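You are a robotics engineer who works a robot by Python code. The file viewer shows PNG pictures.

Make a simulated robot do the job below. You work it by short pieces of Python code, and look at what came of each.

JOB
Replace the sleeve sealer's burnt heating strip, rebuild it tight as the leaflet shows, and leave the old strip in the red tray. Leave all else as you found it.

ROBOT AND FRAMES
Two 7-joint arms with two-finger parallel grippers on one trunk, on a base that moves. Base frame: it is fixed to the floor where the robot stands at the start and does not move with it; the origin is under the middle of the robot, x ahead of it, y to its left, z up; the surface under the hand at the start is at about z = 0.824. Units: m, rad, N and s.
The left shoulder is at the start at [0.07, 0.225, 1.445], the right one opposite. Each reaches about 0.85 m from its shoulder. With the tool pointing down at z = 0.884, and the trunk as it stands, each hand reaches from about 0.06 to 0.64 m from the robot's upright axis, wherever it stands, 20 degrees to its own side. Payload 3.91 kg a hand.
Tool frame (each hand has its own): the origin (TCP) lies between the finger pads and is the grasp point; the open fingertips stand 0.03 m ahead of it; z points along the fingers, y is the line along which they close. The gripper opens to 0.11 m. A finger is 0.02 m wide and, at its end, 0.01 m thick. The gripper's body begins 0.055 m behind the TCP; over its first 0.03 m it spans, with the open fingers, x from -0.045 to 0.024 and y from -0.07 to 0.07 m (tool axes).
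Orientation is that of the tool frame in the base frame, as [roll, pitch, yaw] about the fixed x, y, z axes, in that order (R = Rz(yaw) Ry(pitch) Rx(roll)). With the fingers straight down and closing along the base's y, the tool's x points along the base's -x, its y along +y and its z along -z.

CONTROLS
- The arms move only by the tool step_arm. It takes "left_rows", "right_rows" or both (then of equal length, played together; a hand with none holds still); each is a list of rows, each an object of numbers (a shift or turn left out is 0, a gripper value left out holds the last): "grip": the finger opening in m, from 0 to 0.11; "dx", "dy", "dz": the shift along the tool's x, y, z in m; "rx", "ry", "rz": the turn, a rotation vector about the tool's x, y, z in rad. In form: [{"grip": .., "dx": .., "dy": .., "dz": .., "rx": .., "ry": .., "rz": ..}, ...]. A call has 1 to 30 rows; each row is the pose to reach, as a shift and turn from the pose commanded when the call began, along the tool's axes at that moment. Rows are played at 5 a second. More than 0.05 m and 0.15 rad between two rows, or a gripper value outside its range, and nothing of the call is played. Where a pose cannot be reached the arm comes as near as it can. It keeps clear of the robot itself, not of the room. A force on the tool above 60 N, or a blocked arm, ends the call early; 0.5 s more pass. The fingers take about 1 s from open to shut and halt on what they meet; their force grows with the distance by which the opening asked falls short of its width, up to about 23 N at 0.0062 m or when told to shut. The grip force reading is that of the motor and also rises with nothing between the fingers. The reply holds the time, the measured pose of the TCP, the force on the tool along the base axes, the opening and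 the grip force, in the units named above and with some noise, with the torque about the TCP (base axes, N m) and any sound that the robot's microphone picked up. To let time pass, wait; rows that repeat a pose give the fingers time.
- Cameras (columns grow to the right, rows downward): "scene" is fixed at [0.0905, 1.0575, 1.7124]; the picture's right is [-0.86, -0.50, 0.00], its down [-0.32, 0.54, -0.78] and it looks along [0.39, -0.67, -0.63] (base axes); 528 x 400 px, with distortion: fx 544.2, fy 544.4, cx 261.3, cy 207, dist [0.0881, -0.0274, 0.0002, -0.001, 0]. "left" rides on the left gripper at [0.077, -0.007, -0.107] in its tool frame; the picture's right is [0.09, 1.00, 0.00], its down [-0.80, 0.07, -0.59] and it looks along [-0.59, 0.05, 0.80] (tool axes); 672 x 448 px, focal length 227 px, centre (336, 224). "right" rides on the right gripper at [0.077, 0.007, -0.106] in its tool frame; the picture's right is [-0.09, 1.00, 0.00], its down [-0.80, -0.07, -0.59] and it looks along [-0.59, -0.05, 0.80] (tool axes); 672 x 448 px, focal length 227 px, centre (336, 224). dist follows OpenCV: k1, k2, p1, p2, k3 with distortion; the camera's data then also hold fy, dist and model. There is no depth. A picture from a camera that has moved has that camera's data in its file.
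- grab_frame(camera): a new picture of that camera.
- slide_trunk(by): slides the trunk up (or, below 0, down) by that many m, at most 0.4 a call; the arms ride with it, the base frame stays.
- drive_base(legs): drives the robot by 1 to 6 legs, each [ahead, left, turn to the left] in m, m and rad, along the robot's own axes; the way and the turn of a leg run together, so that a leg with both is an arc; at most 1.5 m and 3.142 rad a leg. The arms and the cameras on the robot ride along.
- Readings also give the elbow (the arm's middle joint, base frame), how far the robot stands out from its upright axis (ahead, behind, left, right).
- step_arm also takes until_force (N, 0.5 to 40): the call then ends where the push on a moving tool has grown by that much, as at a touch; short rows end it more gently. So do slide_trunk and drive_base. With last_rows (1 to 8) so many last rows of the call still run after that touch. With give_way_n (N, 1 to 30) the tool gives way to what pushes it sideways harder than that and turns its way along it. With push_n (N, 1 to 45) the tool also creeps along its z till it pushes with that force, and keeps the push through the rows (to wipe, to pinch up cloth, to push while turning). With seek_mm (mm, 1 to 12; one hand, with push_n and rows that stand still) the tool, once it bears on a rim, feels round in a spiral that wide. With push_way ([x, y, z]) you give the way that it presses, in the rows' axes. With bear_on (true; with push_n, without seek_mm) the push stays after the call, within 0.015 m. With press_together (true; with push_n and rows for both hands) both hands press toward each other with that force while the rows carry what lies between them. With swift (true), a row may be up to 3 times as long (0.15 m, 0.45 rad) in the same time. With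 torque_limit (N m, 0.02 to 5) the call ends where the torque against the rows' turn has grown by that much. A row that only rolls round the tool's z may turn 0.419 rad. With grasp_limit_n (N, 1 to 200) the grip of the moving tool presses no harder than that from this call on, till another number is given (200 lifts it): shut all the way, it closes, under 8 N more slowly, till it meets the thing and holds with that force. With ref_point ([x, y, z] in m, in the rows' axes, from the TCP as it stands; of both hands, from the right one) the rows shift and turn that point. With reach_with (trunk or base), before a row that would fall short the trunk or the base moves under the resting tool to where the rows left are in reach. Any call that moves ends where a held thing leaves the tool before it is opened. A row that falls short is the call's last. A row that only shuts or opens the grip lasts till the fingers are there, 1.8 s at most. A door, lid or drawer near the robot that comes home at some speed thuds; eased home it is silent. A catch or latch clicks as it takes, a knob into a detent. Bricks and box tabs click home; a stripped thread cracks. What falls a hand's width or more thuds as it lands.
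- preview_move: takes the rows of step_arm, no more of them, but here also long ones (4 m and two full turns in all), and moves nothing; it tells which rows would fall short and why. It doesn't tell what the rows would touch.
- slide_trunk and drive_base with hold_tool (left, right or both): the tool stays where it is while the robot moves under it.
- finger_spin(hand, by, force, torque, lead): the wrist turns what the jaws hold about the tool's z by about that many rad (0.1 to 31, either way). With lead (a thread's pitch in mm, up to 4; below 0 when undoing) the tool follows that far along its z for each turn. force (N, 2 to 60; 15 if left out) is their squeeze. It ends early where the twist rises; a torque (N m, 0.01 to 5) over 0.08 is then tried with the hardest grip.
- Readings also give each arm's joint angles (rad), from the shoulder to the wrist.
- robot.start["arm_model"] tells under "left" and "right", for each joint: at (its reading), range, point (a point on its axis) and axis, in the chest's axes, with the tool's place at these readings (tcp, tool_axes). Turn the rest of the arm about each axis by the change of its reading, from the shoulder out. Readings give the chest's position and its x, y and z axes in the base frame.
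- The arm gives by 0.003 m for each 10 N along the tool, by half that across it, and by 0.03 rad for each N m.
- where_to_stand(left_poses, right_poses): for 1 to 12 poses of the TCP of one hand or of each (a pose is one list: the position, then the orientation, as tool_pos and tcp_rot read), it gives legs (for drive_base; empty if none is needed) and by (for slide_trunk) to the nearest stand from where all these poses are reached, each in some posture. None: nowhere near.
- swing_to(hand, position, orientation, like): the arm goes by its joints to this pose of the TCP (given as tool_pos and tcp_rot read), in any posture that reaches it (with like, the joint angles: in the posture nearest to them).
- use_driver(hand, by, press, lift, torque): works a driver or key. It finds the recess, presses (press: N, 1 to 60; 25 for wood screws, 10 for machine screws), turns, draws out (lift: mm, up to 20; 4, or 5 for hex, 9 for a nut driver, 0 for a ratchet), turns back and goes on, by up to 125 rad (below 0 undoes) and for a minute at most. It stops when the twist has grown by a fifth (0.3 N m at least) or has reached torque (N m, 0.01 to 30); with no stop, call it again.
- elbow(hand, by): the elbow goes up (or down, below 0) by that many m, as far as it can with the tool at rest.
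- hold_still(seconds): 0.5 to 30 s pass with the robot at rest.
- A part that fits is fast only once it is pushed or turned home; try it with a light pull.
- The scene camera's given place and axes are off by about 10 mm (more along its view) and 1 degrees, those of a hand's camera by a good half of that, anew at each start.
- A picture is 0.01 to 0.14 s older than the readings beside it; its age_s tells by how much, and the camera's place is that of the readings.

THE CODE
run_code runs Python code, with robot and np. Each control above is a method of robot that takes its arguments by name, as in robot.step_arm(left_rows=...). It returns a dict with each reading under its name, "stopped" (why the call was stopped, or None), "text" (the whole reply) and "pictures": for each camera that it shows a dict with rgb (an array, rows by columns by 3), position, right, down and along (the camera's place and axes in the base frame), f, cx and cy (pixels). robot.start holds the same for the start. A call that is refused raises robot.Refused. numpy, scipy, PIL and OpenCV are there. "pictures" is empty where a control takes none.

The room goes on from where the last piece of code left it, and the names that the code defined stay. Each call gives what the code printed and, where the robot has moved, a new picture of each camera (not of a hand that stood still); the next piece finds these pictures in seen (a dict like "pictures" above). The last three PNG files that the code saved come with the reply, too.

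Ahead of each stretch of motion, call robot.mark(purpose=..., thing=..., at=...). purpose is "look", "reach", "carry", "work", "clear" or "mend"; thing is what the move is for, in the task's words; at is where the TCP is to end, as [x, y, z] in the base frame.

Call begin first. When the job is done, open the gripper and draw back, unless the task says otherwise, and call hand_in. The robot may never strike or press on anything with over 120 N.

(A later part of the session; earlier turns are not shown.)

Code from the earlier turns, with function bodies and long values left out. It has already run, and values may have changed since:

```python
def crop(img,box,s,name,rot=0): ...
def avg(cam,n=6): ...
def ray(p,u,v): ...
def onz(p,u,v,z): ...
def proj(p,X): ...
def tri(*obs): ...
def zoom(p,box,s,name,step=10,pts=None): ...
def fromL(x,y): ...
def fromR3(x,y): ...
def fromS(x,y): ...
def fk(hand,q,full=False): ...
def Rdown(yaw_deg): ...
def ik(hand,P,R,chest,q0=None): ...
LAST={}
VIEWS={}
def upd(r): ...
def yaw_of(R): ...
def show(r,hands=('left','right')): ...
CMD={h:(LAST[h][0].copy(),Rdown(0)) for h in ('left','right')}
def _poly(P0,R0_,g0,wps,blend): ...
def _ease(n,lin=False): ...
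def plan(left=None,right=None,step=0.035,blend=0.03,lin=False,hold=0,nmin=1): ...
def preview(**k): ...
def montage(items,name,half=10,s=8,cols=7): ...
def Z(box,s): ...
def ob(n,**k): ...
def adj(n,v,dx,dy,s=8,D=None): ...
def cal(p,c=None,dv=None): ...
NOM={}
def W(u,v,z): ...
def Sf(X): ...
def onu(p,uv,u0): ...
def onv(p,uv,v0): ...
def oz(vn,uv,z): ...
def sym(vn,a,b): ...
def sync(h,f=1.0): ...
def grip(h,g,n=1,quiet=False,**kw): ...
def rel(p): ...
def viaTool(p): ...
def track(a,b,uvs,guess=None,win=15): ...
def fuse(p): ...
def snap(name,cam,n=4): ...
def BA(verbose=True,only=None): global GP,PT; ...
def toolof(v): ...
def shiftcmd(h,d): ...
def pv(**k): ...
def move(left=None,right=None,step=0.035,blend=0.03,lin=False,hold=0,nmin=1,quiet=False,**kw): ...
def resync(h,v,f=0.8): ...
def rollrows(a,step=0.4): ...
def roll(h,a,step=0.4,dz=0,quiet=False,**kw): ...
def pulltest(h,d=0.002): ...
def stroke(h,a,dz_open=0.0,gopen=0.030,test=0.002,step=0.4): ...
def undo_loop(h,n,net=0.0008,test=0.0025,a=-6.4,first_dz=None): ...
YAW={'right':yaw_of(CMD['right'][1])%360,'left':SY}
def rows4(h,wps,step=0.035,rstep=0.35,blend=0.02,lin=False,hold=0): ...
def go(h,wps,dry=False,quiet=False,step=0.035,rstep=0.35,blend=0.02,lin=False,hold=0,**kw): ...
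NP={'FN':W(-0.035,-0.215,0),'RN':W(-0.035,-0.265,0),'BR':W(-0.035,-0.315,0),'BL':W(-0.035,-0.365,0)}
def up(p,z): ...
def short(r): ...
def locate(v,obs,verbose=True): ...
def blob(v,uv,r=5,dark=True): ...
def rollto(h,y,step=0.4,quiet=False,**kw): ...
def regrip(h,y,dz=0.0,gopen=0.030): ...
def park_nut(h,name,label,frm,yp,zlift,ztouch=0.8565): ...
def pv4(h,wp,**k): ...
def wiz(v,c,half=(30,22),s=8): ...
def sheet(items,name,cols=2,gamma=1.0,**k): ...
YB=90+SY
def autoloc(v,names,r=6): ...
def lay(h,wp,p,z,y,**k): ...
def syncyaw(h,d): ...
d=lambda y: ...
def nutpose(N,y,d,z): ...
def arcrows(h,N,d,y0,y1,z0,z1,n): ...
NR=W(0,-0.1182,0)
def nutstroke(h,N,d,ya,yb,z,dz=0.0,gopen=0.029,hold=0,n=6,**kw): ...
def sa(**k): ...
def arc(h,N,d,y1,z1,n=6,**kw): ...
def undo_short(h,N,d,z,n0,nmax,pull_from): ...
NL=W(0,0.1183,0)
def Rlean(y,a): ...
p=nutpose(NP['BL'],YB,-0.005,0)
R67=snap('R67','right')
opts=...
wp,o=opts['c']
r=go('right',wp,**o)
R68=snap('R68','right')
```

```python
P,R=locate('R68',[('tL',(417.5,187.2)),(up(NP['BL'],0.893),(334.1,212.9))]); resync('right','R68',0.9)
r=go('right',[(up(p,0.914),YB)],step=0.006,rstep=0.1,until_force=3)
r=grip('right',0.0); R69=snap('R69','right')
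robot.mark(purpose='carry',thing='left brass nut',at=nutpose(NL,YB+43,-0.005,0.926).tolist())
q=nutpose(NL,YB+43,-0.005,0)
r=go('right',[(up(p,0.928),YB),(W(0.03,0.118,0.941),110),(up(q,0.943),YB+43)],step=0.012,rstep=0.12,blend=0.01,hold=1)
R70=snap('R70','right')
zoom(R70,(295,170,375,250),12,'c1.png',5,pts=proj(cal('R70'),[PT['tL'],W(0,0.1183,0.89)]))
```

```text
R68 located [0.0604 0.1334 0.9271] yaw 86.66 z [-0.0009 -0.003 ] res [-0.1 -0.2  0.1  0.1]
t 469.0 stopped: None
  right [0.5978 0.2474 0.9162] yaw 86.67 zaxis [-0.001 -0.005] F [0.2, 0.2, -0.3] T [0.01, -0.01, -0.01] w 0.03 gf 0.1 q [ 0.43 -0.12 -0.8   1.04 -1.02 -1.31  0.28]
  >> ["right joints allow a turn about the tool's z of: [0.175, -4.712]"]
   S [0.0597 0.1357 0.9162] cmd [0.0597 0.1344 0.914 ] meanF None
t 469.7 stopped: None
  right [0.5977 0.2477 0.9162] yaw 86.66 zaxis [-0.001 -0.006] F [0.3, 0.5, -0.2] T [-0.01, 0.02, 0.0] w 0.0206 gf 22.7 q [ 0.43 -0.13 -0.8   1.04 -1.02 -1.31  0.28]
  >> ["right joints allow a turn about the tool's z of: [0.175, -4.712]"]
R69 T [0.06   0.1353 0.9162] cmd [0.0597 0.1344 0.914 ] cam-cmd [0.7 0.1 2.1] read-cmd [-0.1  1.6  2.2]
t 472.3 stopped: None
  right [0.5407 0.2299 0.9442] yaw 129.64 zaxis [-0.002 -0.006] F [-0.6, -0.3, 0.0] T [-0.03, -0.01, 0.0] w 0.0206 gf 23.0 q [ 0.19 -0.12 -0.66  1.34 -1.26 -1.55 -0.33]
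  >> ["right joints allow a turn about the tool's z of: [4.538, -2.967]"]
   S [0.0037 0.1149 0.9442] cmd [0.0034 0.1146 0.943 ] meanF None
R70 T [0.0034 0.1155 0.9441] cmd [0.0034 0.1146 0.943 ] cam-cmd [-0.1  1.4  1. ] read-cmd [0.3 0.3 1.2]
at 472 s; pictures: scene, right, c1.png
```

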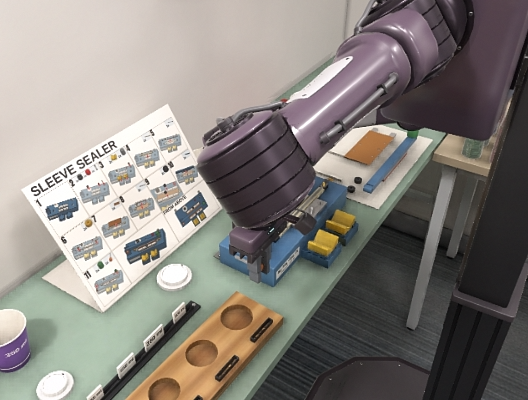

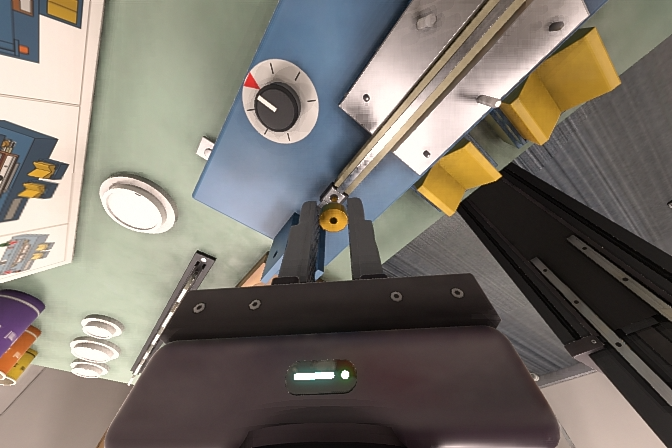

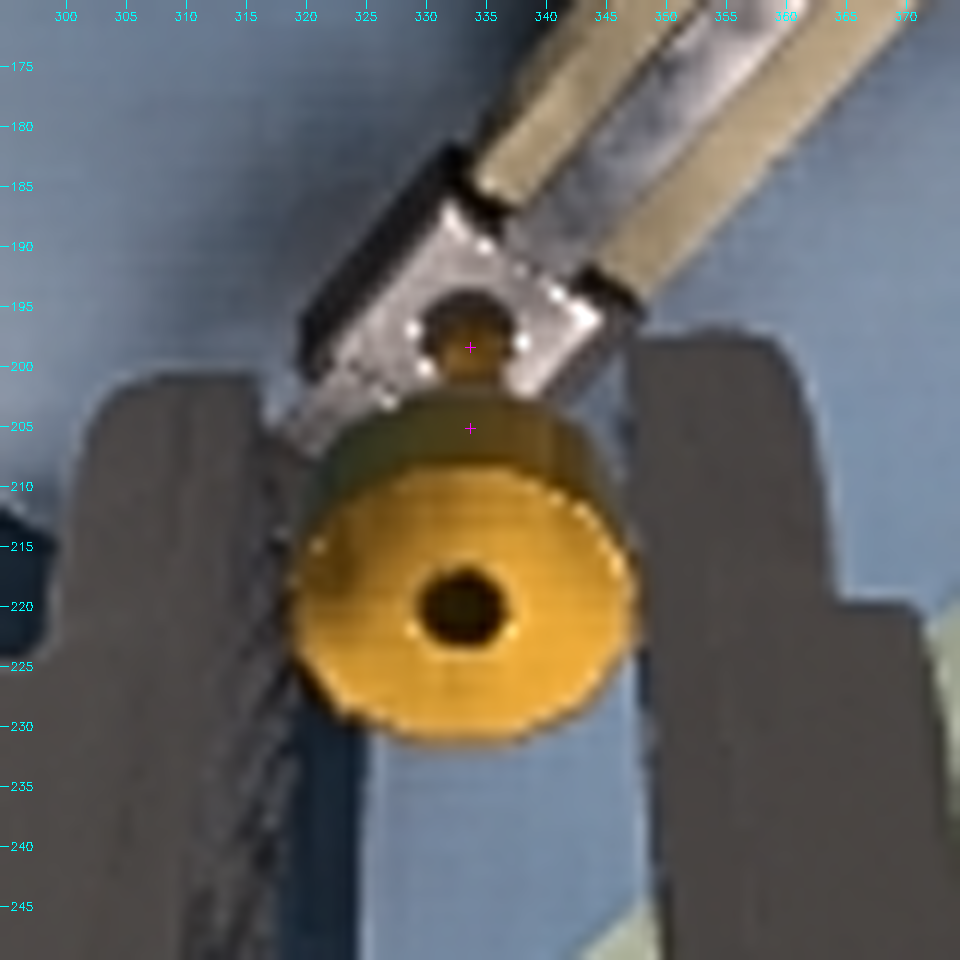

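```python
resync('right','R70',0.7)
r=go('right',[(up(q,0.9235),YB+43)],step=0.0025,rstep=0.1,lin=True,until_force=4)
R71=snap('R71','right'); zoom(R71,(295,170,375,250),12,'c1.png',5,pts=proj(cal('R71'),[PT['tL'],W(0,0.1183,0.89)]))
```

```text
t 474.8 stopped: stopped in row 9 (right hand): the force on the tool changed by as much as was asked; the commanded pose now lies on the row's line, as far along as the tool got
  right [0.5415 0.2285 0.9276] yaw 129.52 zaxis [-0.003 -0.005] F [-1.6, 0.7, -4.5] T [0.05, -0.03, -0.05] w 0.0205 gf 23.1 q [ 0.22 -0.07 -0.74  1.32 -1.15 -1.47 -0.38]
  >> ["right joints allow a turn about the tool's z of: [4.014, -4.014]", "stopped in row 9 (right hand): the force on the tool changed by as much as was asked; the commanded pose now lies on the row's line, as far along as the tool got"]
   S [0.0046 0.1136 0.9276] cmd [0.0034 0.1148 0.9276] meanF None
R71 T [0.0036 0.1144 0.928 ] cmd [0.0034 0.1148 0.9276] cam-cmd [-0.8  0.5  0.7] read-cmd [ 1.1 -1.3  0. ]
at 475 s; pictures: scene, right, c1.png
```

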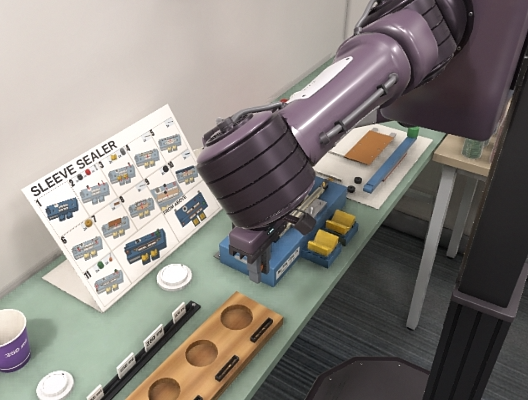

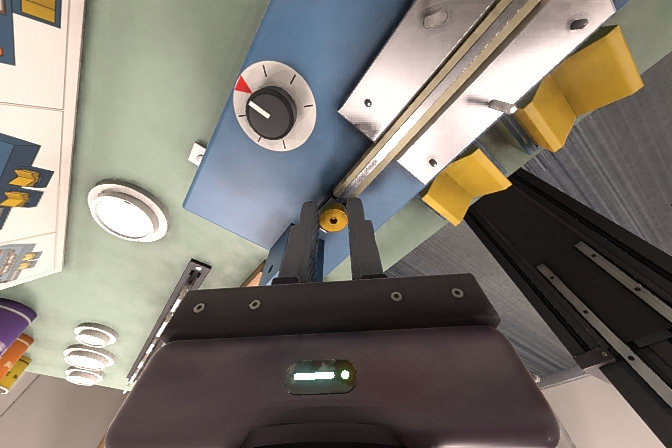

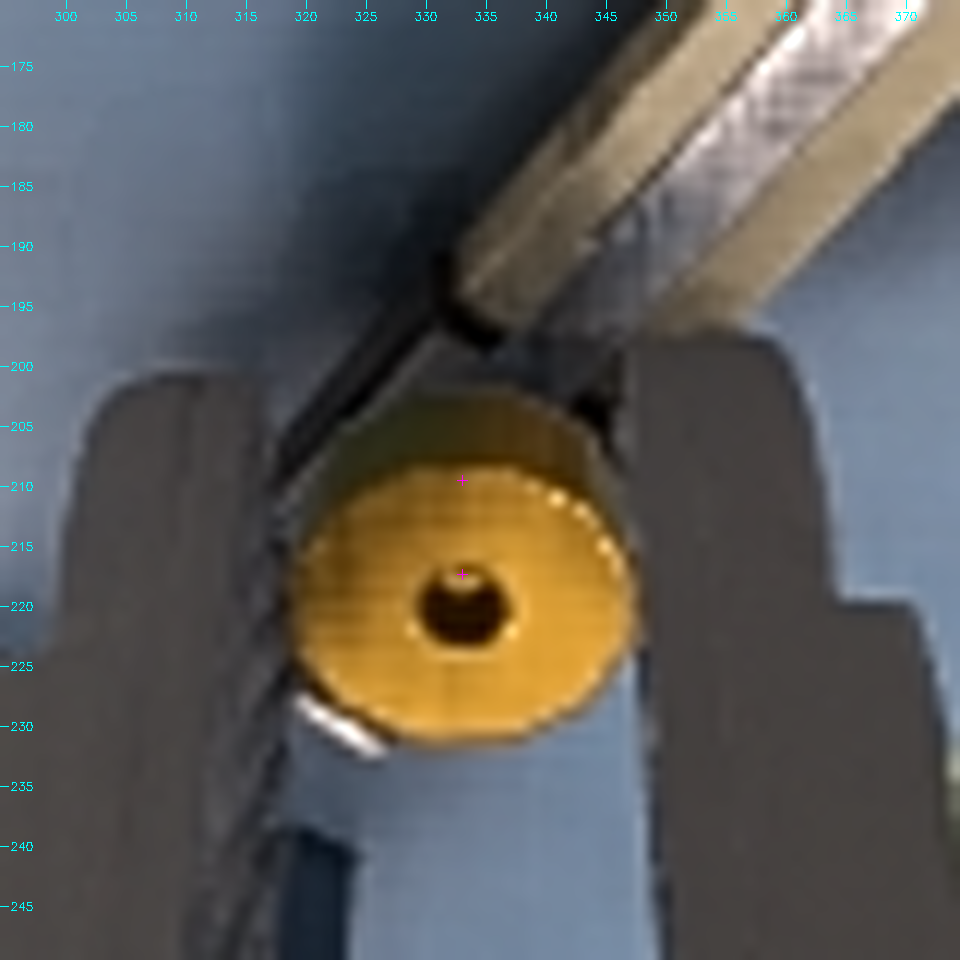

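```python
robot.mark(purpose='work',thing='left brass nut',at=nutpose(NL,YB,-0.005,0.923).tolist())
CMD['right']=(CMD['right'][0]+[0,0,0.0012],CMD['right'][1])
r=arc('right',NL,-0.005,YB-43,0.927,n=8); show(r,['right'])
def rundown(h,N,d,z,n0,n1):
    for i in range(n0,n1+1):
        print(i,end=' '); r=nutstroke(h,N,d,YB+43,YB-43,z,dz=-0.0002)
        if r['stopped'] or short(r) or r[h+'_torque'][2]>0.11: return i
if not r['stopped']: k=rundown('right',NL,-0.005,0.9235,2,15); print(k)
R72=snap('R72','right'); zoom(R72,(295,170,375,250),12,'c1.png',5,pts=proj(cal('R72'),[PT['tL'],W(0,0.1183,0.902)]))
```

```text
t 476.7 stopped: None
  right [0.5331 0.2305 0.9287] yaw 43.75 zaxis [-0.003 -0.002] F [-2.9, 0.2, -0.9] T [-0.03, 0.02, 0.0] w 0.0205 gf 23.3 q [ 0.06 -0.04 -0.77  1.47 -0.43 -1.54  0.44]
  >> ["right joints allow a turn about the tool's z of: [2.618, -5.585]"]
2 open F[-1.0, 0.8, 0.0] shut F[2.5, -0.1, 0.3] w0.0204 end F[-2.6, -0.8, -0.3] Tz 0.03 S [-0.0028  0.1155  0.924 ] yaw 43.7 []
3 open F[0.3, 0.8, 0.4] shut F[0.2, -0.8, 0.1] w0.0207 end F[-2.2, 0.3, -0.8] Tz 0.0 S [-0.0036  0.1139  0.9244] yaw 43.7 []
4 open F[0.3, -0.3, 0.1] shut F[1.0, -0.7, 0.7] w0.0206 end F[-2.3, 3.3, -0.4] Tz 0.04 S [-0.0032  0.1147  0.924 ] yaw 43.7 []
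5 open F[0.8, -0.7, 0.2] shut F[2.2, -0.4, -0.1] w0.021 end F[0.2, -2.1, 0.0] Tz 0.02 S [-0.0042  0.1145  0.9232] yaw 43.7 []
6 open F[-0.3, 0.4, -0.8] shut F[-0.4, -1.1, -0.3] w0.0212 end F[-1.9, -1.4, 0.1] Tz 0.04 S [-0.0044  0.1151  0.9242] yaw 43.7 []
7 open F[-0.3, 0.4, -0.1] shut F[-1.3, -1.1, -0.3] w0.021 end F[-2.9, -1.2, 2.2] Tz 0.06 S [-0.0038  0.1153  0.9235] yaw 43.7 []
8 open F[-0.7, -0.9, 0.7] shut F[-0.9, 1.1, 0.0] w0.0207 end F[-2.8, 1.0, 1.9] Tz 0.01 S [-0.0038  0.1155  0.9253] yaw 43.7 []
9 open F[0.5, 0.6, -0.2] shut F[0.5, 1.0, 0.2] w0.0209 end F[-0.7, -1.6, 1.5] Tz -0.02 S [-0.0032  0.1144  0.925 ] yaw 43.7 []
10 open F[0.5, 0.4, 0.2] shut F[-2.2, 1.3, -0.4] w0.0205 end F[0.3, 1.5, 0.7] Tz 0.0 S [-0.0028  0.1165  0.9228] yaw 43.7 []
11 open F[0.1, -0.5, -0.4] shut F[-1.0, -0.6, 0.2] w0.0206 end F[-1.8, -1.2, -0.2] Tz -0.02 S [-0.0032  0.1149  0.9236] yaw 43.7 []
12 open F[0.7, 0.1, 0.1] shut F[-1.5, -0.3, 0.4] w0.0207 end F[0.8, 1.2, 1.5] Tz -0.01 S [-0.0037  0.1151  0.9241] yaw 43.7 []
13 open F[-0.4, -0.1, 0.1] shut F[-0.9, -1.1, -0.7] w0.0212 end F[-1.5, -1.4, -0.5] Tz 0.0 S [-0.0037  0.1151  0.9232] yaw 43.7 []
14 open F[0.1, -1.1, -0.3] shut F[-0.8, -1.2, 0.0] w0.0211 end F[-4.7, -3.4, 0.0] Tz 0.07 S [-0.0034  0.1152  0.925 ] yaw 43.7 []
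15 open F[0.3, 0.3, 0.0] shut F[2.3, 1.6, -0.6] w0.0209 end F[-1.6, -2.1, 4.5] Tz 0.0 S [-0.0032  0.1145  0.9258] yaw 43.7 []
None
R72 T [-0.0043  0.1144  0.9262] cmd [-0.0034  0.1146  0.9233] cam-cmd [-2.1 -0.3  3.2] read-cmd [ 0.2 -0.1  2.5]
at 550 s; pictures: scene, right, left, c1.png
```

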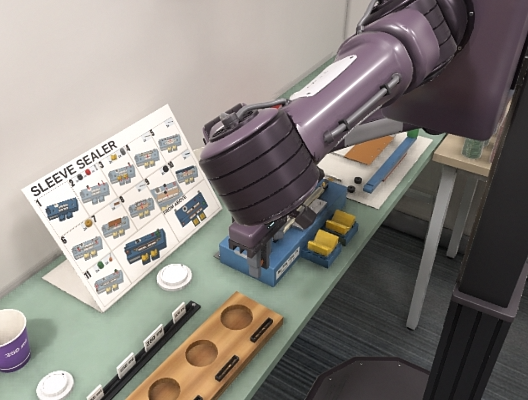

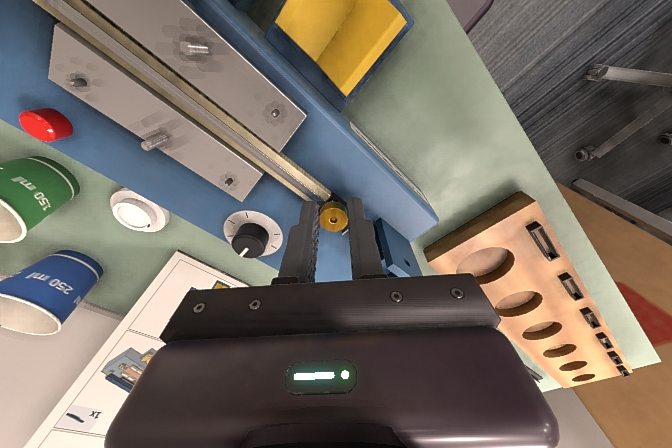

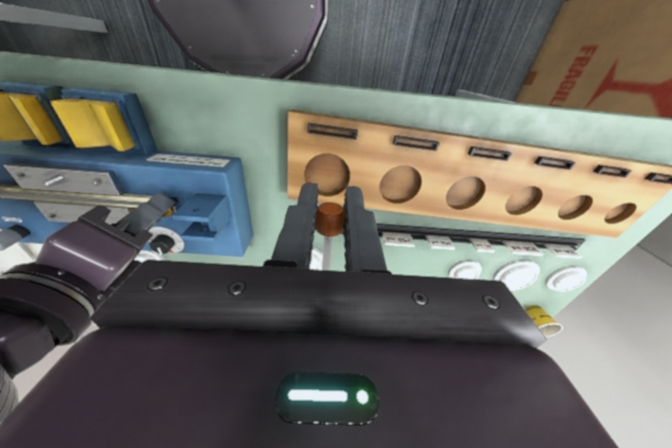

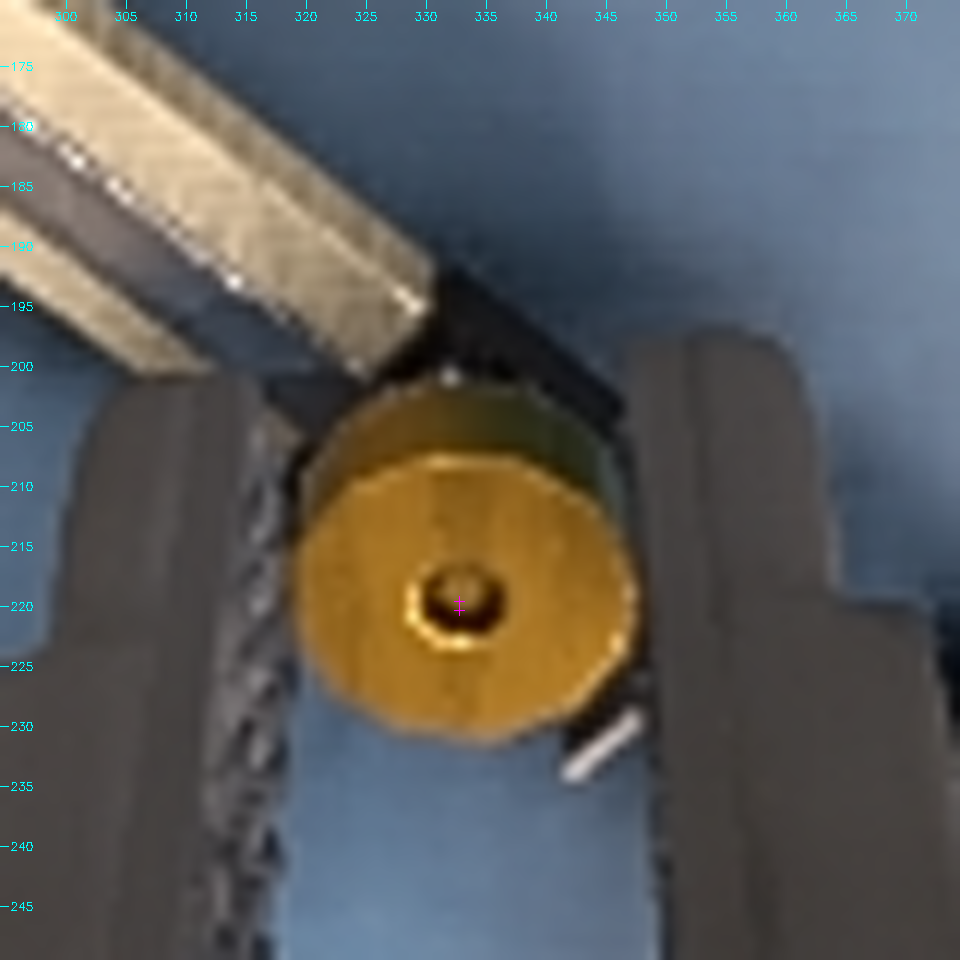

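```python
CMD['right']=(CMD['right'][0]+[0,0,0.0018],CMD['right'][1])
def finish(h,N,d,z,n0,n1,lim=0.16):
    for i in range(n0,n1+1):
        print(i,end=' '); r=nutstroke(h,N,d,YB+43,YB-43,z,dz=-0.0001,n=15,torque_limit=lim)
        if r['stopped']: show(r,[h]); return i
k=finish('right',NL,-0.005,0.9225,16,18); print(k)
R73=snap('R73','right'); zoom(R73,(295,170,375,250),12,'c1.png',5,pts=proj(cal('R73'),[PT['tL'],W(0,0.1183,0.902)]))
```

```text
16 open F[0.1, -0.8, -0.5] shut F[-0.6, -2.0, 6.4] w0.0205 end F[-3.6, -3.3, 6.1] Tz 0.02 S [-0.0035  0.1147  0.923 ] yaw 43.7 []
17 open F[-0.7, 0.1, -0.3] shut F[-0.6, -2.3, 7.5] w0.0203 end F[-1.6, -1.4, 3.9] Tz 0.0 S [-0.0033  0.115   0.9236] yaw 43.7 []
18    ended: stopped in row 10 (right hand): the torque grew by the amount asked; the commanded pose is now the measured one False
open F[1.1, -0.1, 0.2] shut F[-0.9, 0.8, 0.7] w0.0208 end F[-0.7, -1.1, 1.3] Tz -0.07 S [-0.0014  0.1142  0.9221] yaw 74.4 []
t 574.9 stopped: stopped in row 10 (right hand): the torque grew by the amount asked; the commanded pose is now the measured one
  right [0.5356 0.2295 0.9221] yaw 74.40 zaxis [-0.003 -0.011] F [-0.7, -1.1, 1.3] T [-0.02, 0.09, -0.07] w 0.0207 gf 23.3 q [ 0.08 -0.04 -0.77  1.44 -0.48 -1.53 -0.05]
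  >> ["right joints allow a turn about the tool's z of: [2.618, -5.061]", 'stopped in row 10 (right hand): the torque grew by the amount asked; the commanded pose is now the measured one']
18
R73 T [-0.0013  0.1142  0.9221] cmd [-0.0011  0.1134  0.9224] cam-cmd [-0.1  0.8 -0.4] read-cmd [-0.3  0.8 -0.3]
at 575 s; pictures: scene, right, left, c1.png
```

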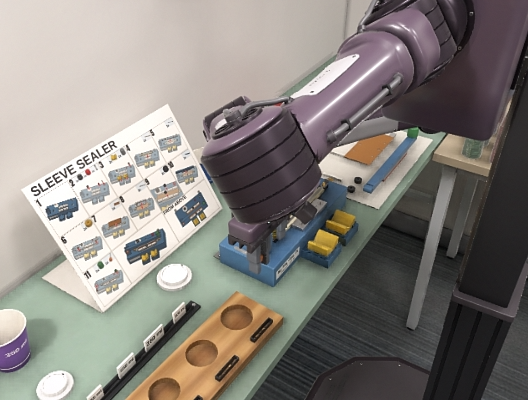

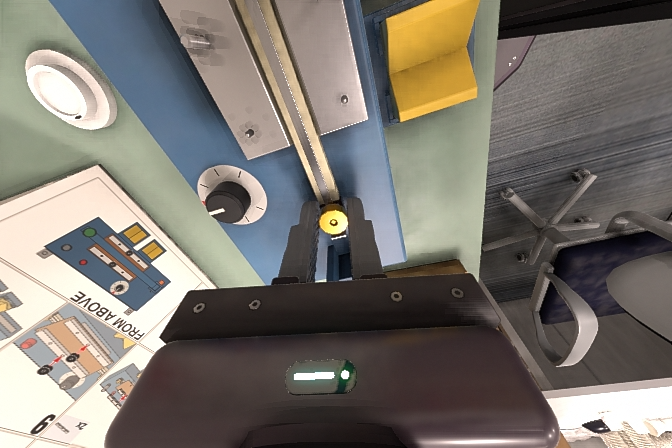

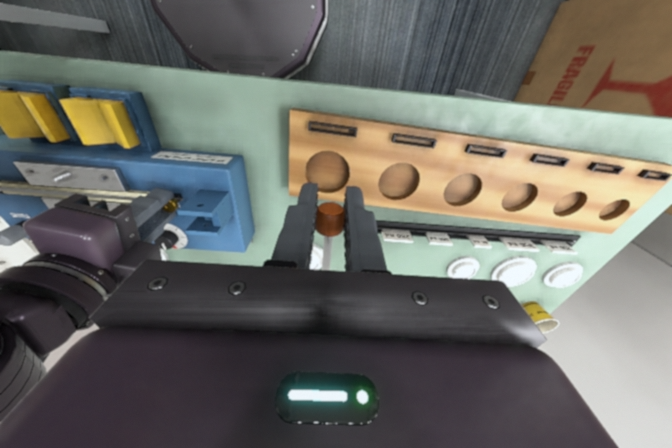

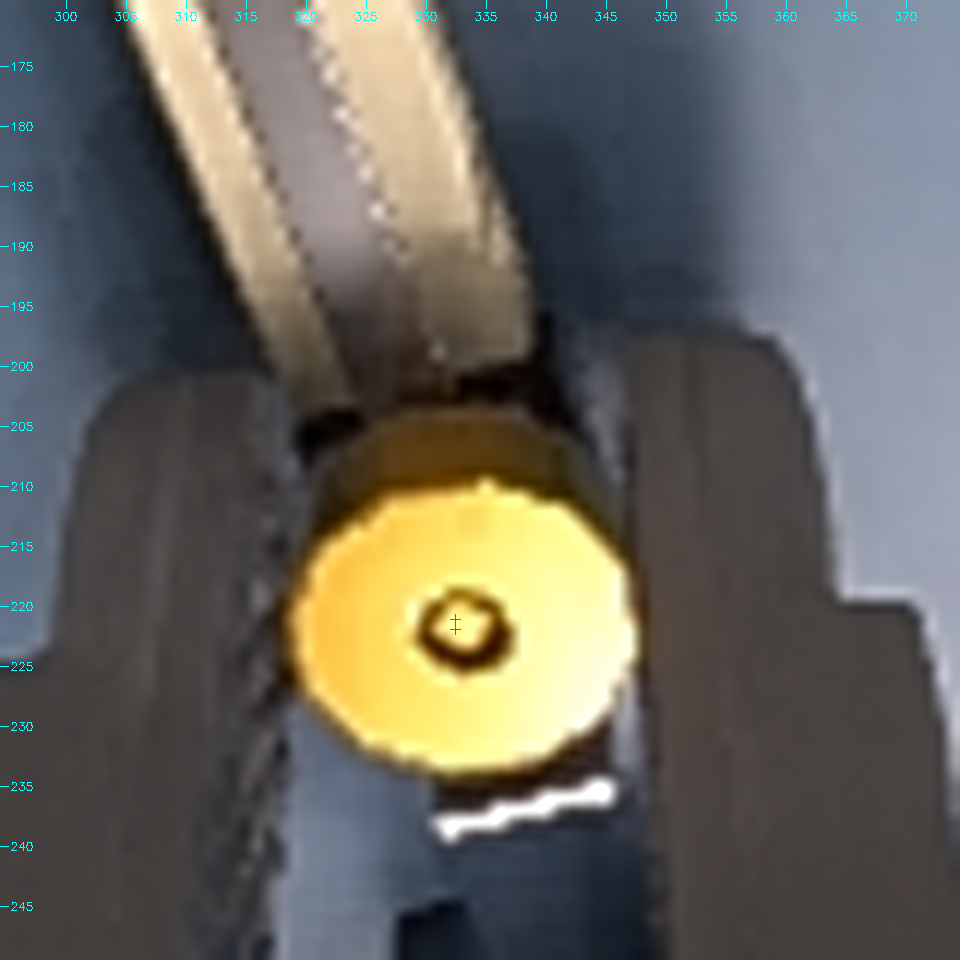

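```python
def snug(h,target=0.19,nmax=8,st_=0.02):
    for i in range(nmax):
        r=upd(robot.step_arm(**{h+'_rows':[{'rz':st_}]})); YAW[h]-=np.degrees(st_); CMD[h]=(CMD[h][0],Rdown(YAW[h]))
        print('  snug',i,r[h+'_torque'],'yaw %.2f'%yaw_of(LAST[h][1]),'cmd %.2f'%YAW[h],r[h+'_ft_force'],r[h+'_grip_width'],[l for l in r['text'].split('\n') if not l.startswith(('left','right','clock','trunk','robot','stands','chest'))])
        if r[h+'_torque'][2]>=target: return True
    return False
CMD['right']=(LAST['right'][0].copy(),CMD['right'][1])
print(snug('right'))
```

```text
snug 0 [-0.05, -0.02, 0.23] yaw 74.12 cmd 73.26 [-2.6, 1.4, -5.6] 0.0207 []
True
at 575 s; pictures: scene
```

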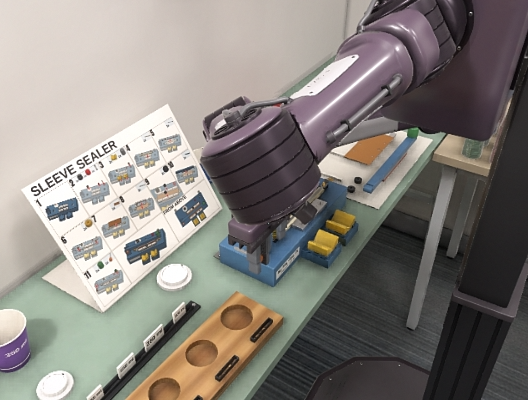

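```python
import inspect
for k in ['SF','SR','tR','tL','BR','BL','FN','RN']: print(k,Sf(PT[k]))
print(NL,NR,Sf(NL),Sf(NR))
print(LAST['r']['text'])
```

```text
SF [-0.0303  0.0003  0.909 ]
SR [0.03   0.0003 0.909 ]
tR [ 0.     -0.1182  0.901 ]
tL [-0.      0.1183  0.901 ]
BR [ 0.0007 -0.118   0.903 ]
BL [-0.0005  0.1184  0.9012]
FN [-0.0303  0.0003  0.911 ]
RN [0.03   0.0004 0.9104]
[0.5372 0.2335 0.    ] [ 0.5236 -0.0026  0.    ] [-0.      0.1183  0.    ] [ 0.     -0.1182  0.    ]
clock: 575.4
left_tool_pos: [0.4466, 0.4552, 1.0538]
left_tcp_rot: [-3.137, -0.003, 3.087]
left_ft_force: [0.1, -0.5, 0.8]
left_torque: [-0.02, -0.03, 0.01]
left_grip_width: 0.017
left_grasp_force: 23.2
left_joint angles: [0.955, 1.497, -1.545, 2.375, -1.168, -0.44, 2.302]
left_elbow: [0.3027, 0.6814, 1.426]
right_tool_pos: [0.5356, 0.2295, 0.9222]
right_tcp_rot: [3.14, -0.015, -1.848]
right_ft_force: [-2.6, 1.4, -5.6]
right_torque: [-0.05, -0.02, 0.23]
right_grip_width: 0.0207
right_grasp_force: 23.3
right_joint angles: [0.077, -0.042, -0.77, 1.442, -0.48, -1.531, -0.044]
right_elbow: [0.3064, -0.039, 1.1483]
right joints allow a turn about the tool's z of: [2.618, -5.061]
trunk travel left (down, up): [-0.943, -0.003]
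robot x, y, heading: [0.2022, 0.158, 0.001]
stands out: [0.398, 0.265, 0.594, 0.286]
chest position: [0.2029, 0.1635, 1.4473]
chest axes: [[1.0, 0.0, -0.0027], [0.0, 1.0, -0.0025], [0.0027, 0.0025, 1.0]]
at 575 s; pictures: none, as the robot has not moved
```

```python
robot.mark(purpose='clear',thing='left brass nut',at=list(map(float,up(CMD['right'][0],0.955))))
r=grip('right',0.029,quiet=True)
p0=CMD['right'][0].copy()
tgt=W(0.0308,-0.2106,0.892)
robot.mark(purpose='reach',thing='right brass nut',at=list(map(float,up(tgt,0.8595))))
wp=[(up(p0,0.958),YAW['right']),(W(0.0,0.05,0.962),YB),(W(0.028,-0.20,0.96),YB),(up(tgt,0.93),YB),(tgt,YB)]
print(pv4('right',wp))
r=go('right',wp)
if r is not None:
    snap('R74','right'); zoom(VIEWS['R74'],(270,130,400,260),6,'c1.png')
```

```text
15 every row is in reach
t 581.7 stopped: None
  right [ 0.553  -0.0986  0.8993] yaw 87.18 zaxis [-0.001 -0.008] F [0.6, -0.2, -0.9] T [0.01, -0.01, -0.01] w 0.0288 gf 0.0 q [-0.28  0.04  0.17  1.72 -0.55 -1.43 -1.13]
  >> ["right joints allow a turn about the tool's z of: [3.142, -3.316]"]
   S [ 0.0349 -0.2123  0.8993] cmd [ 0.0308 -0.2106  0.892 ] meanF None
R74 T [ 0.0343 -0.2119  0.8991] cmd [ 0.0308 -0.2106  0.892 ] cam-cmd [ 2.9 -1.   6.9] read-cmd [ 4.  -2.   7.3]
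at 582 s; pictures: scene, right, left, c1.png
```

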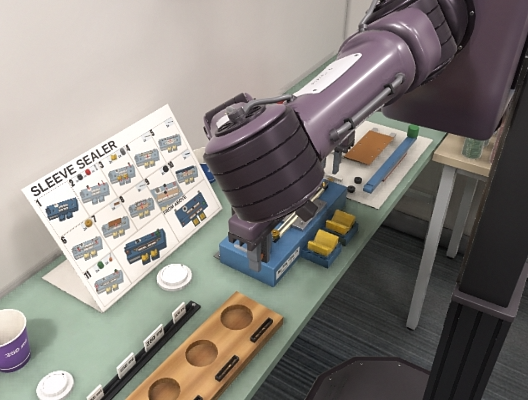

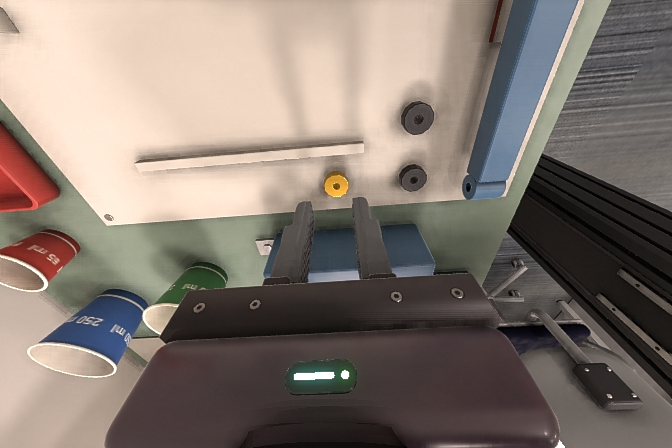

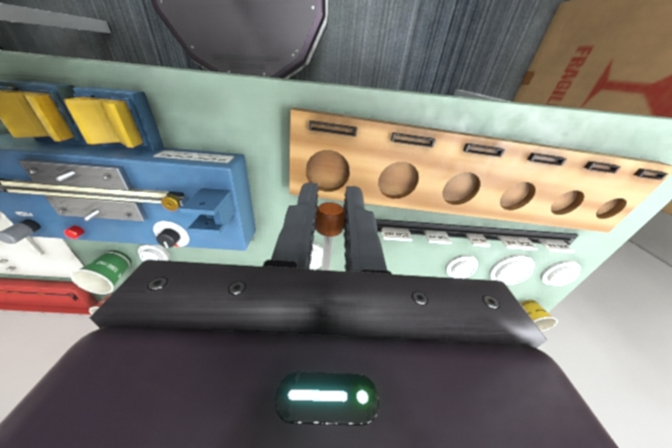

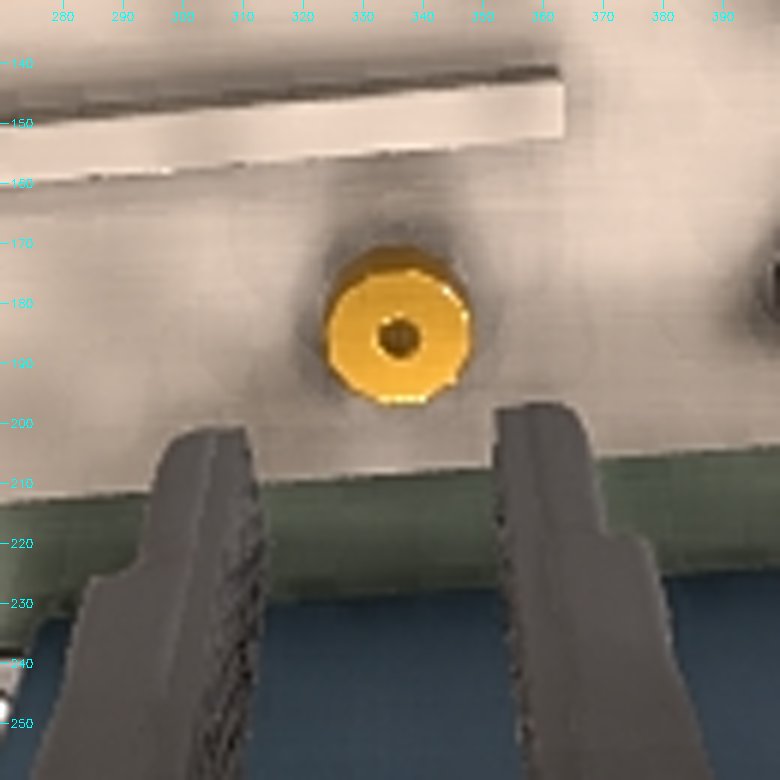

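```python
resync('right','R74',0.9)
print('cmd',Sf(CMD['right'][0]))
for z in (0.835,0.837,0.839): print(z,oz('R74',(336,185.7),z), oz('R74',blob('R74',(417,119),4) or (417,119),z))
print(Sf(PT['BL']))
# how the left nut looked in hand
for v in ['R67','R68','R69','R70','R71','R72','R73']:
    p=VIEWS[v]; print(v,Sf(p['T'][0]),round(yaw_of(p['T'][1]),1),p['grip'])
```

```text
cmd [ 0.034  -0.2117  0.8984]
0.835 [ 0.0313 -0.2146  0.835 ] [-0.0337 -0.2624  0.835 ]
0.837 [ 0.0313 -0.2156  0.837 ] [-0.033  -0.2629  0.837 ]
0.839 [ 0.0312 -0.2166  0.839 ] [-0.0324 -0.2633  0.839 ]
[-0.0005  0.1184  0.9012]
R67 [0.0054 0.0614 0.9487] 86.6 0.03
R68 [0.0601 0.1342 0.9277] 86.6 0.03
R69 [0.06   0.1353 0.9162] 86.6 0.0206
R70 [0.0034 0.1155 0.9441] 129.6 0.0206
R71 [0.0036 0.1144 0.928 ] 129.5 0.0205
R72 [-0.0043  0.1144  0.9262] 43.9 0.0209
R73 [-0.0013  0.1142  0.9221] 74.4 0.0207
at 582 s; pictures: none, as the robot has not moved
```

```python
NP['BR']=W(0.0313,-0.2156,0)
tp=nutpose(NP['BR'],YB,0.005,0.8595)
r=go('right',[(up(tp,0.878),YB),(tp,YB)],step=0.012,blend=0.005,until_force=5)
snap('R75','right'); zoom(VIEWS['R75'],(270,150,400,280),6,'c1.png')
```

```text
t 584.5 stopped: None
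  right [ 0.5479 -0.0967  0.8585] yaw 87.29 zaxis [-0.002 -0.008] F [1.1, -0.4, 0.4] T [0.03, -0.01, -0.03] w 0.0288 gf 0.1 q [-0.26  0.12  0.08  1.59 -0.48 -1.3  -1.1 ]
  >> ["right joints allow a turn about the tool's z of: [2.094, -3.316]"]
   S [ 0.0297 -0.2107  0.8585] cmd [ 0.0313 -0.2106  0.8595] meanF None
R75 T [ 0.0293 -0.2105  0.8578] cmd [ 0.0313 -0.2106  0.8595] cam-cmd [-2.3  0.4 -2.4] read-cmd [-1.6 -0.  -1. ]
at 585 s; pictures: scene, right, c1.png
```

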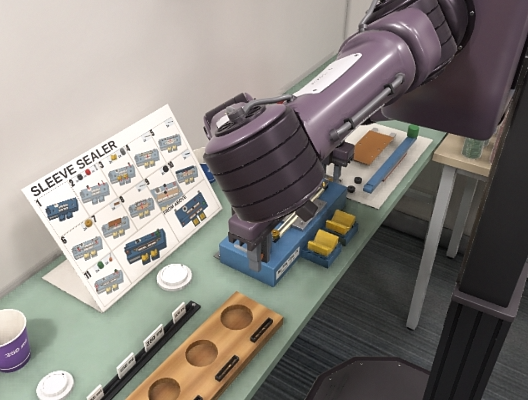

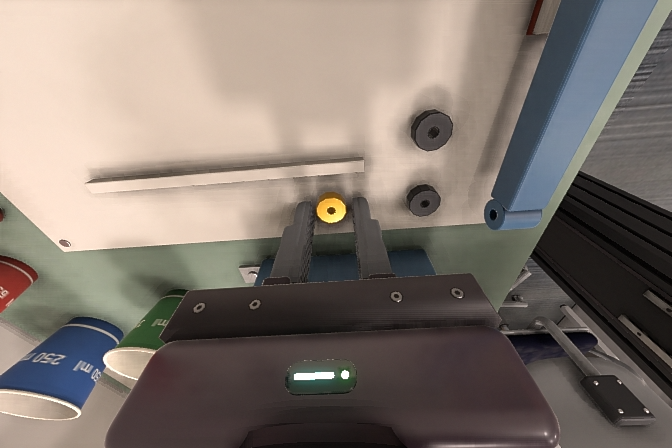

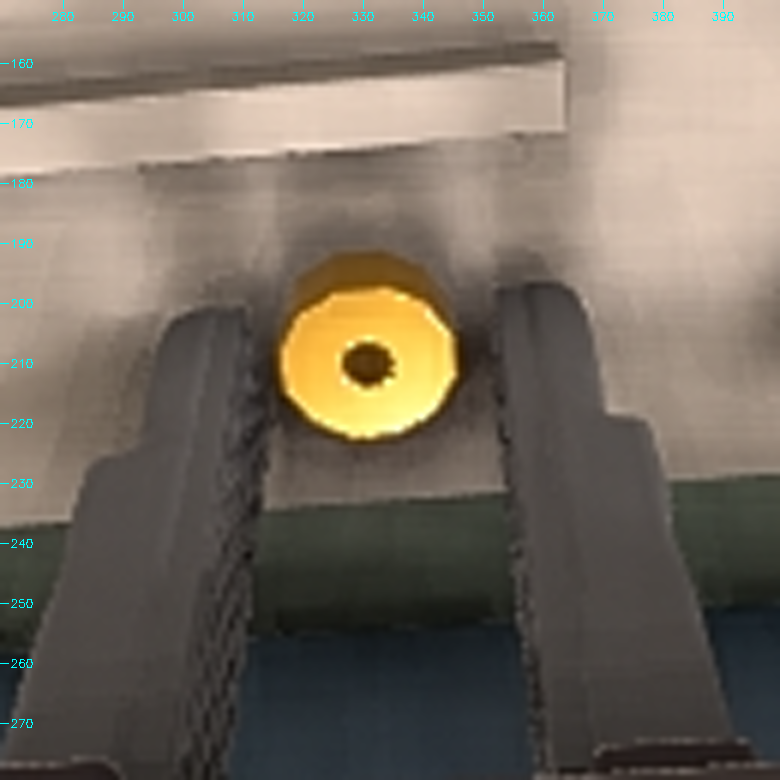

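```python
r=grip('right',0.0)
resync('right','R75',0.7)
hv=nutpose(NR,YB+43,0.005,0.944)
robot.mark(purpose='carry',thing='right brass nut',at=list(map(float,up(hv,0.927))))
p0=CMD['right'][0].copy()
wp=[(up(p0,0.93),YB),(W(0.018,-0.17,0.955),YB+20),(up(hv,0.955),YB+43),(hv,YB+43)]
print(pv4('right',wp))
if 0.018<LAST['right_g']<0.023:
    r=go('right',wp,blend=0.012)
    if r is not None:
        snap('R76','right'); zoom(VIEWS['R76'],(270,150,400,280),6,'c1.png'); zoom(VIEWS['R70'],(270,150,400,280),6,'c2.png')
```

```text
t 585.5 stopped: None
  right [ 0.548  -0.0966  0.8581] yaw 87.29 zaxis [-0.002 -0.008] F [-0.2, 0.5, 0.0] T [0.03, -0.02, 0.05] w 0.0207 gf 22.5 q [-0.26  0.12  0.08  1.59 -0.48 -1.3  -1.1 ]
  >> ["right joints allow a turn about the tool's z of: [2.094, -3.316]"]
9 every row is in reach
t 587.7 stopped: None
  right [ 0.5206 -0.0001  0.9428] yaw 130.32 zaxis [-0.003 -0.01 ] F [-0.4, 0.4, 0.3] T [0.03, -0.01, 0.05] w 0.0207 gf 23.3 q [-0.33  0.04 -0.05  1.89 -0.86 -1.56 -1.35]
  >> ["right joints allow a turn about the tool's z of: [6.109, -2.094]"]
   S [-0.0032 -0.1159  0.9428] cmd [-0.0034 -0.1145  0.944 ] meanF None
R76 T [-0.0023 -0.1154  0.9427] cmd [-0.0034 -0.1145  0.944 ] cam-cmd [ 1.9 -0.4 -1.5] read-cmd [ 0.2 -1.3 -1.2]
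at 588 s; pictures: scene, right, c1.png, c2.png
```

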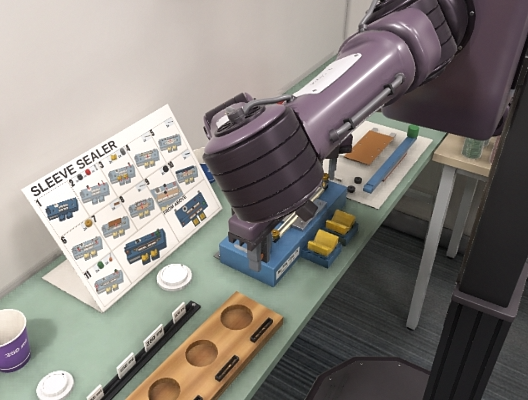

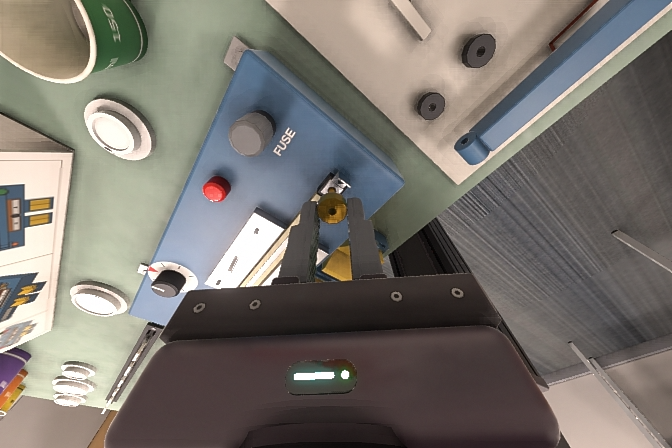

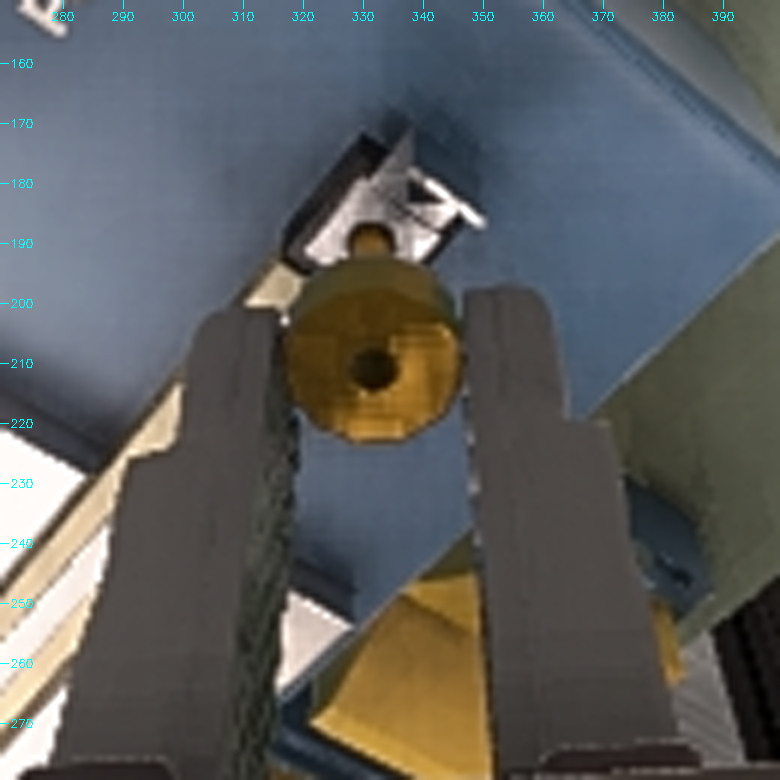

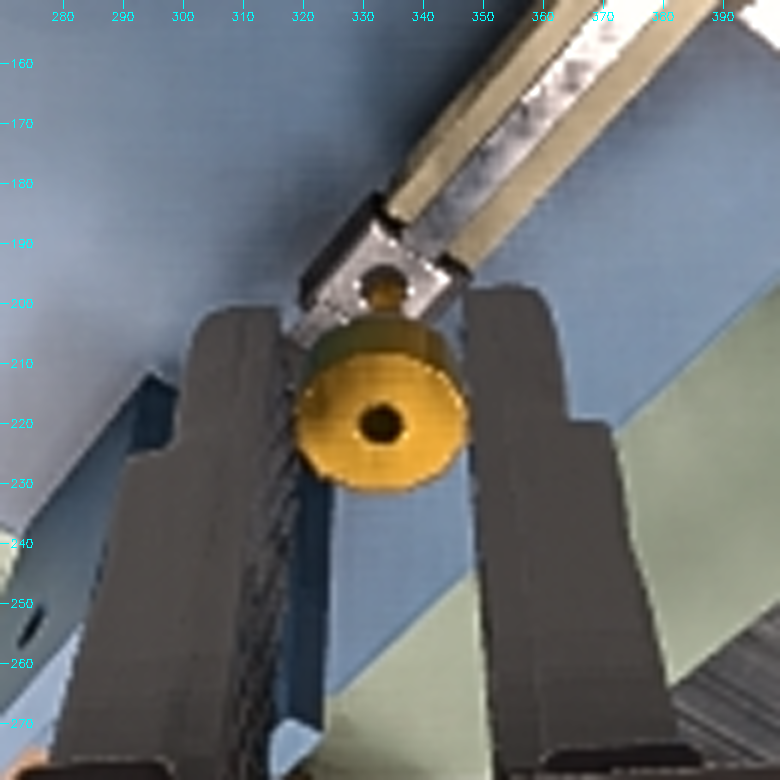

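```python
P,R=toolof('R76'); print(Sf(P))
b=blob('R76',(331.8,211),5); print(b)
def inhand(v,uv,tz):
    c=cal(NOM[VIEWS[v]['cam']]); return onz(c,*uv,tz)
for tz in (0.020,0.0215,0.023): print('nut top in hand',tz,inhand('R76',b,tz), 'left nut',inhand('R70',blob('R70',(333,220),5),tz))
for z in (0.890,0.892,0.894): print('stud foot',z,oz('R76',(331.5,190.5),z),'L',oz('R70',(333.5,197.6),z))
print(proj(cal('R76'),PT['tR']),proj(cal('R76'),up(PT['tR'],0.892)),proj(cal('R76'),PT['red']),blob('R76',(216,189),12))
print('nut world',oz('R76',b,P[2]-0.0215), 'L:',oz('R70',blob('R70',(333,220),5),toolof('R70')[0][2]-0.023))
zoom(VIEWS['R76'],(305,165,360,220),14,'c1.png',5,pts=[proj(cal('R76'),PT['tR']),proj(cal('R76'),up(PT['tR'],0.892))])
```

```text
[-0.0023 -0.1154  0.9427]
(np.float64(331.65909090909093), np.float64(211.0681818181818))
nut top in hand 0.02 [ 0.005 -0.     0.02 ] left nut [-0.003   0.0002  0.02  ]
nut top in hand 0.0215 [ 0.0041 -0.0001  0.0215] left nut [-0.004   0.0001  0.0215]
nut top in hand 0.023 [ 0.0031 -0.0003  0.023 ] left nut [-0.0051  0.      0.023 ]
stud foot 0.89 [ 0.0008 -0.1183  0.89  ] L [0.0006 0.1177 0.89  ]
stud foot 0.892 [ 0.0014 -0.1192  0.892 ] L [0.0013 0.1168 0.892 ]
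stud foot 0.894 [ 0.002 -0.12   0.894] L [0.002  0.1159 0.894 ]
[332.1108 197.7091] [332.1285 192.283 ] [215.2328 192.8237] (np.float64(221.04), np.float64(181.85333333333332))
nut world [ 0.0005 -0.1184  0.9212] L: [-0.0001  0.1191  0.9211]
at 588 s; pictures: c1.png
```

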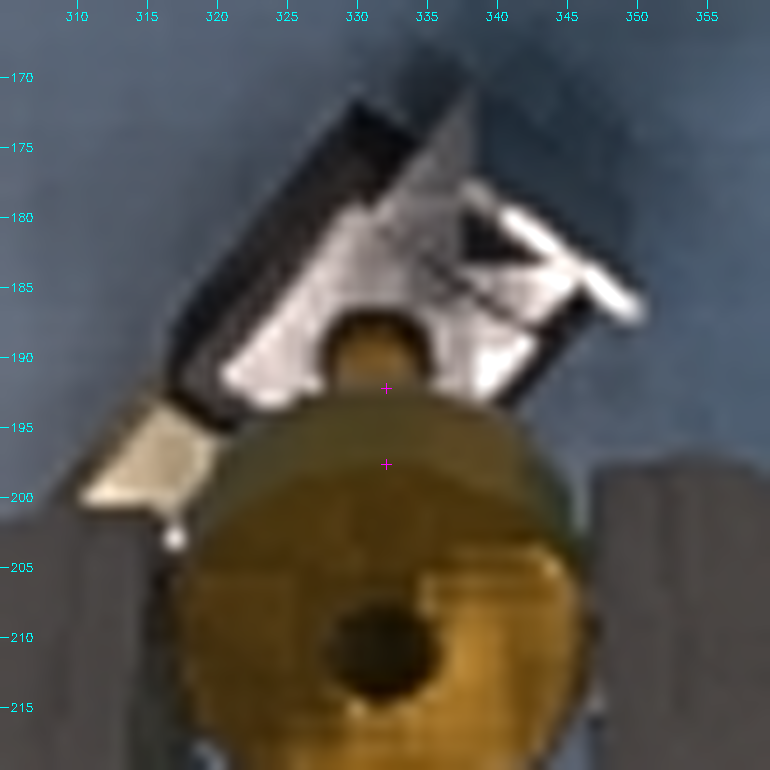

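```python
resync('right','R76',1.0)
p0=CMD['right'][0].copy()
r=go('right',[(up(p0,0.9215),YB+43)],step=0.003,lin=True,until_force=4)
snap('R77','right'); zoom(VIEWS['R77'],(290,165,380,245),9,'c1.png',10)
P,R=toolof('R77'); b=blob('R77',(331.8,211),5); print(b,'nut',oz('R77',b,P[2]-0.0215))
```

```text
t 589.9 stopped: stopped in row 8 (right hand): the force on the tool changed by as much as was asked; the commanded pose now lies on the row's line, as far along as the tool got
  right [0.5216 0.0026 0.9275] yaw 130.26 zaxis [-0.001 -0.01 ] F [2.9, -0.2, -0.1] T [-0.01, -0.1, -0.04] w 0.0207 gf 22.8 q [-0.32  0.1  -0.1   1.85 -0.84 -1.5  -1.31]
  >> ["right joints allow a turn about the tool's z of: [6.283, -2.269]", "stopped in row 8 (right hand): the force on the tool changed by as much as was asked; the commanded pose now lies on the row's line, as far along as the tool got"]
   S [-0.0023 -0.1131  0.9275] cmd [-0.0023 -0.1154  0.9275] meanF None
R77 T [-0.0032 -0.1134  0.9276] cmd [-0.0023 -0.1154  0.9275] cam-cmd [-1.6  1.8  0.2] read-cmd [0.1 2.3 0. ]
(np.float64(331.9268292682927), np.float64(210.6829268292683)) nut [-0.0003 -0.1168  0.9061]
at 590 s; pictures: scene, right, c1.png
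```

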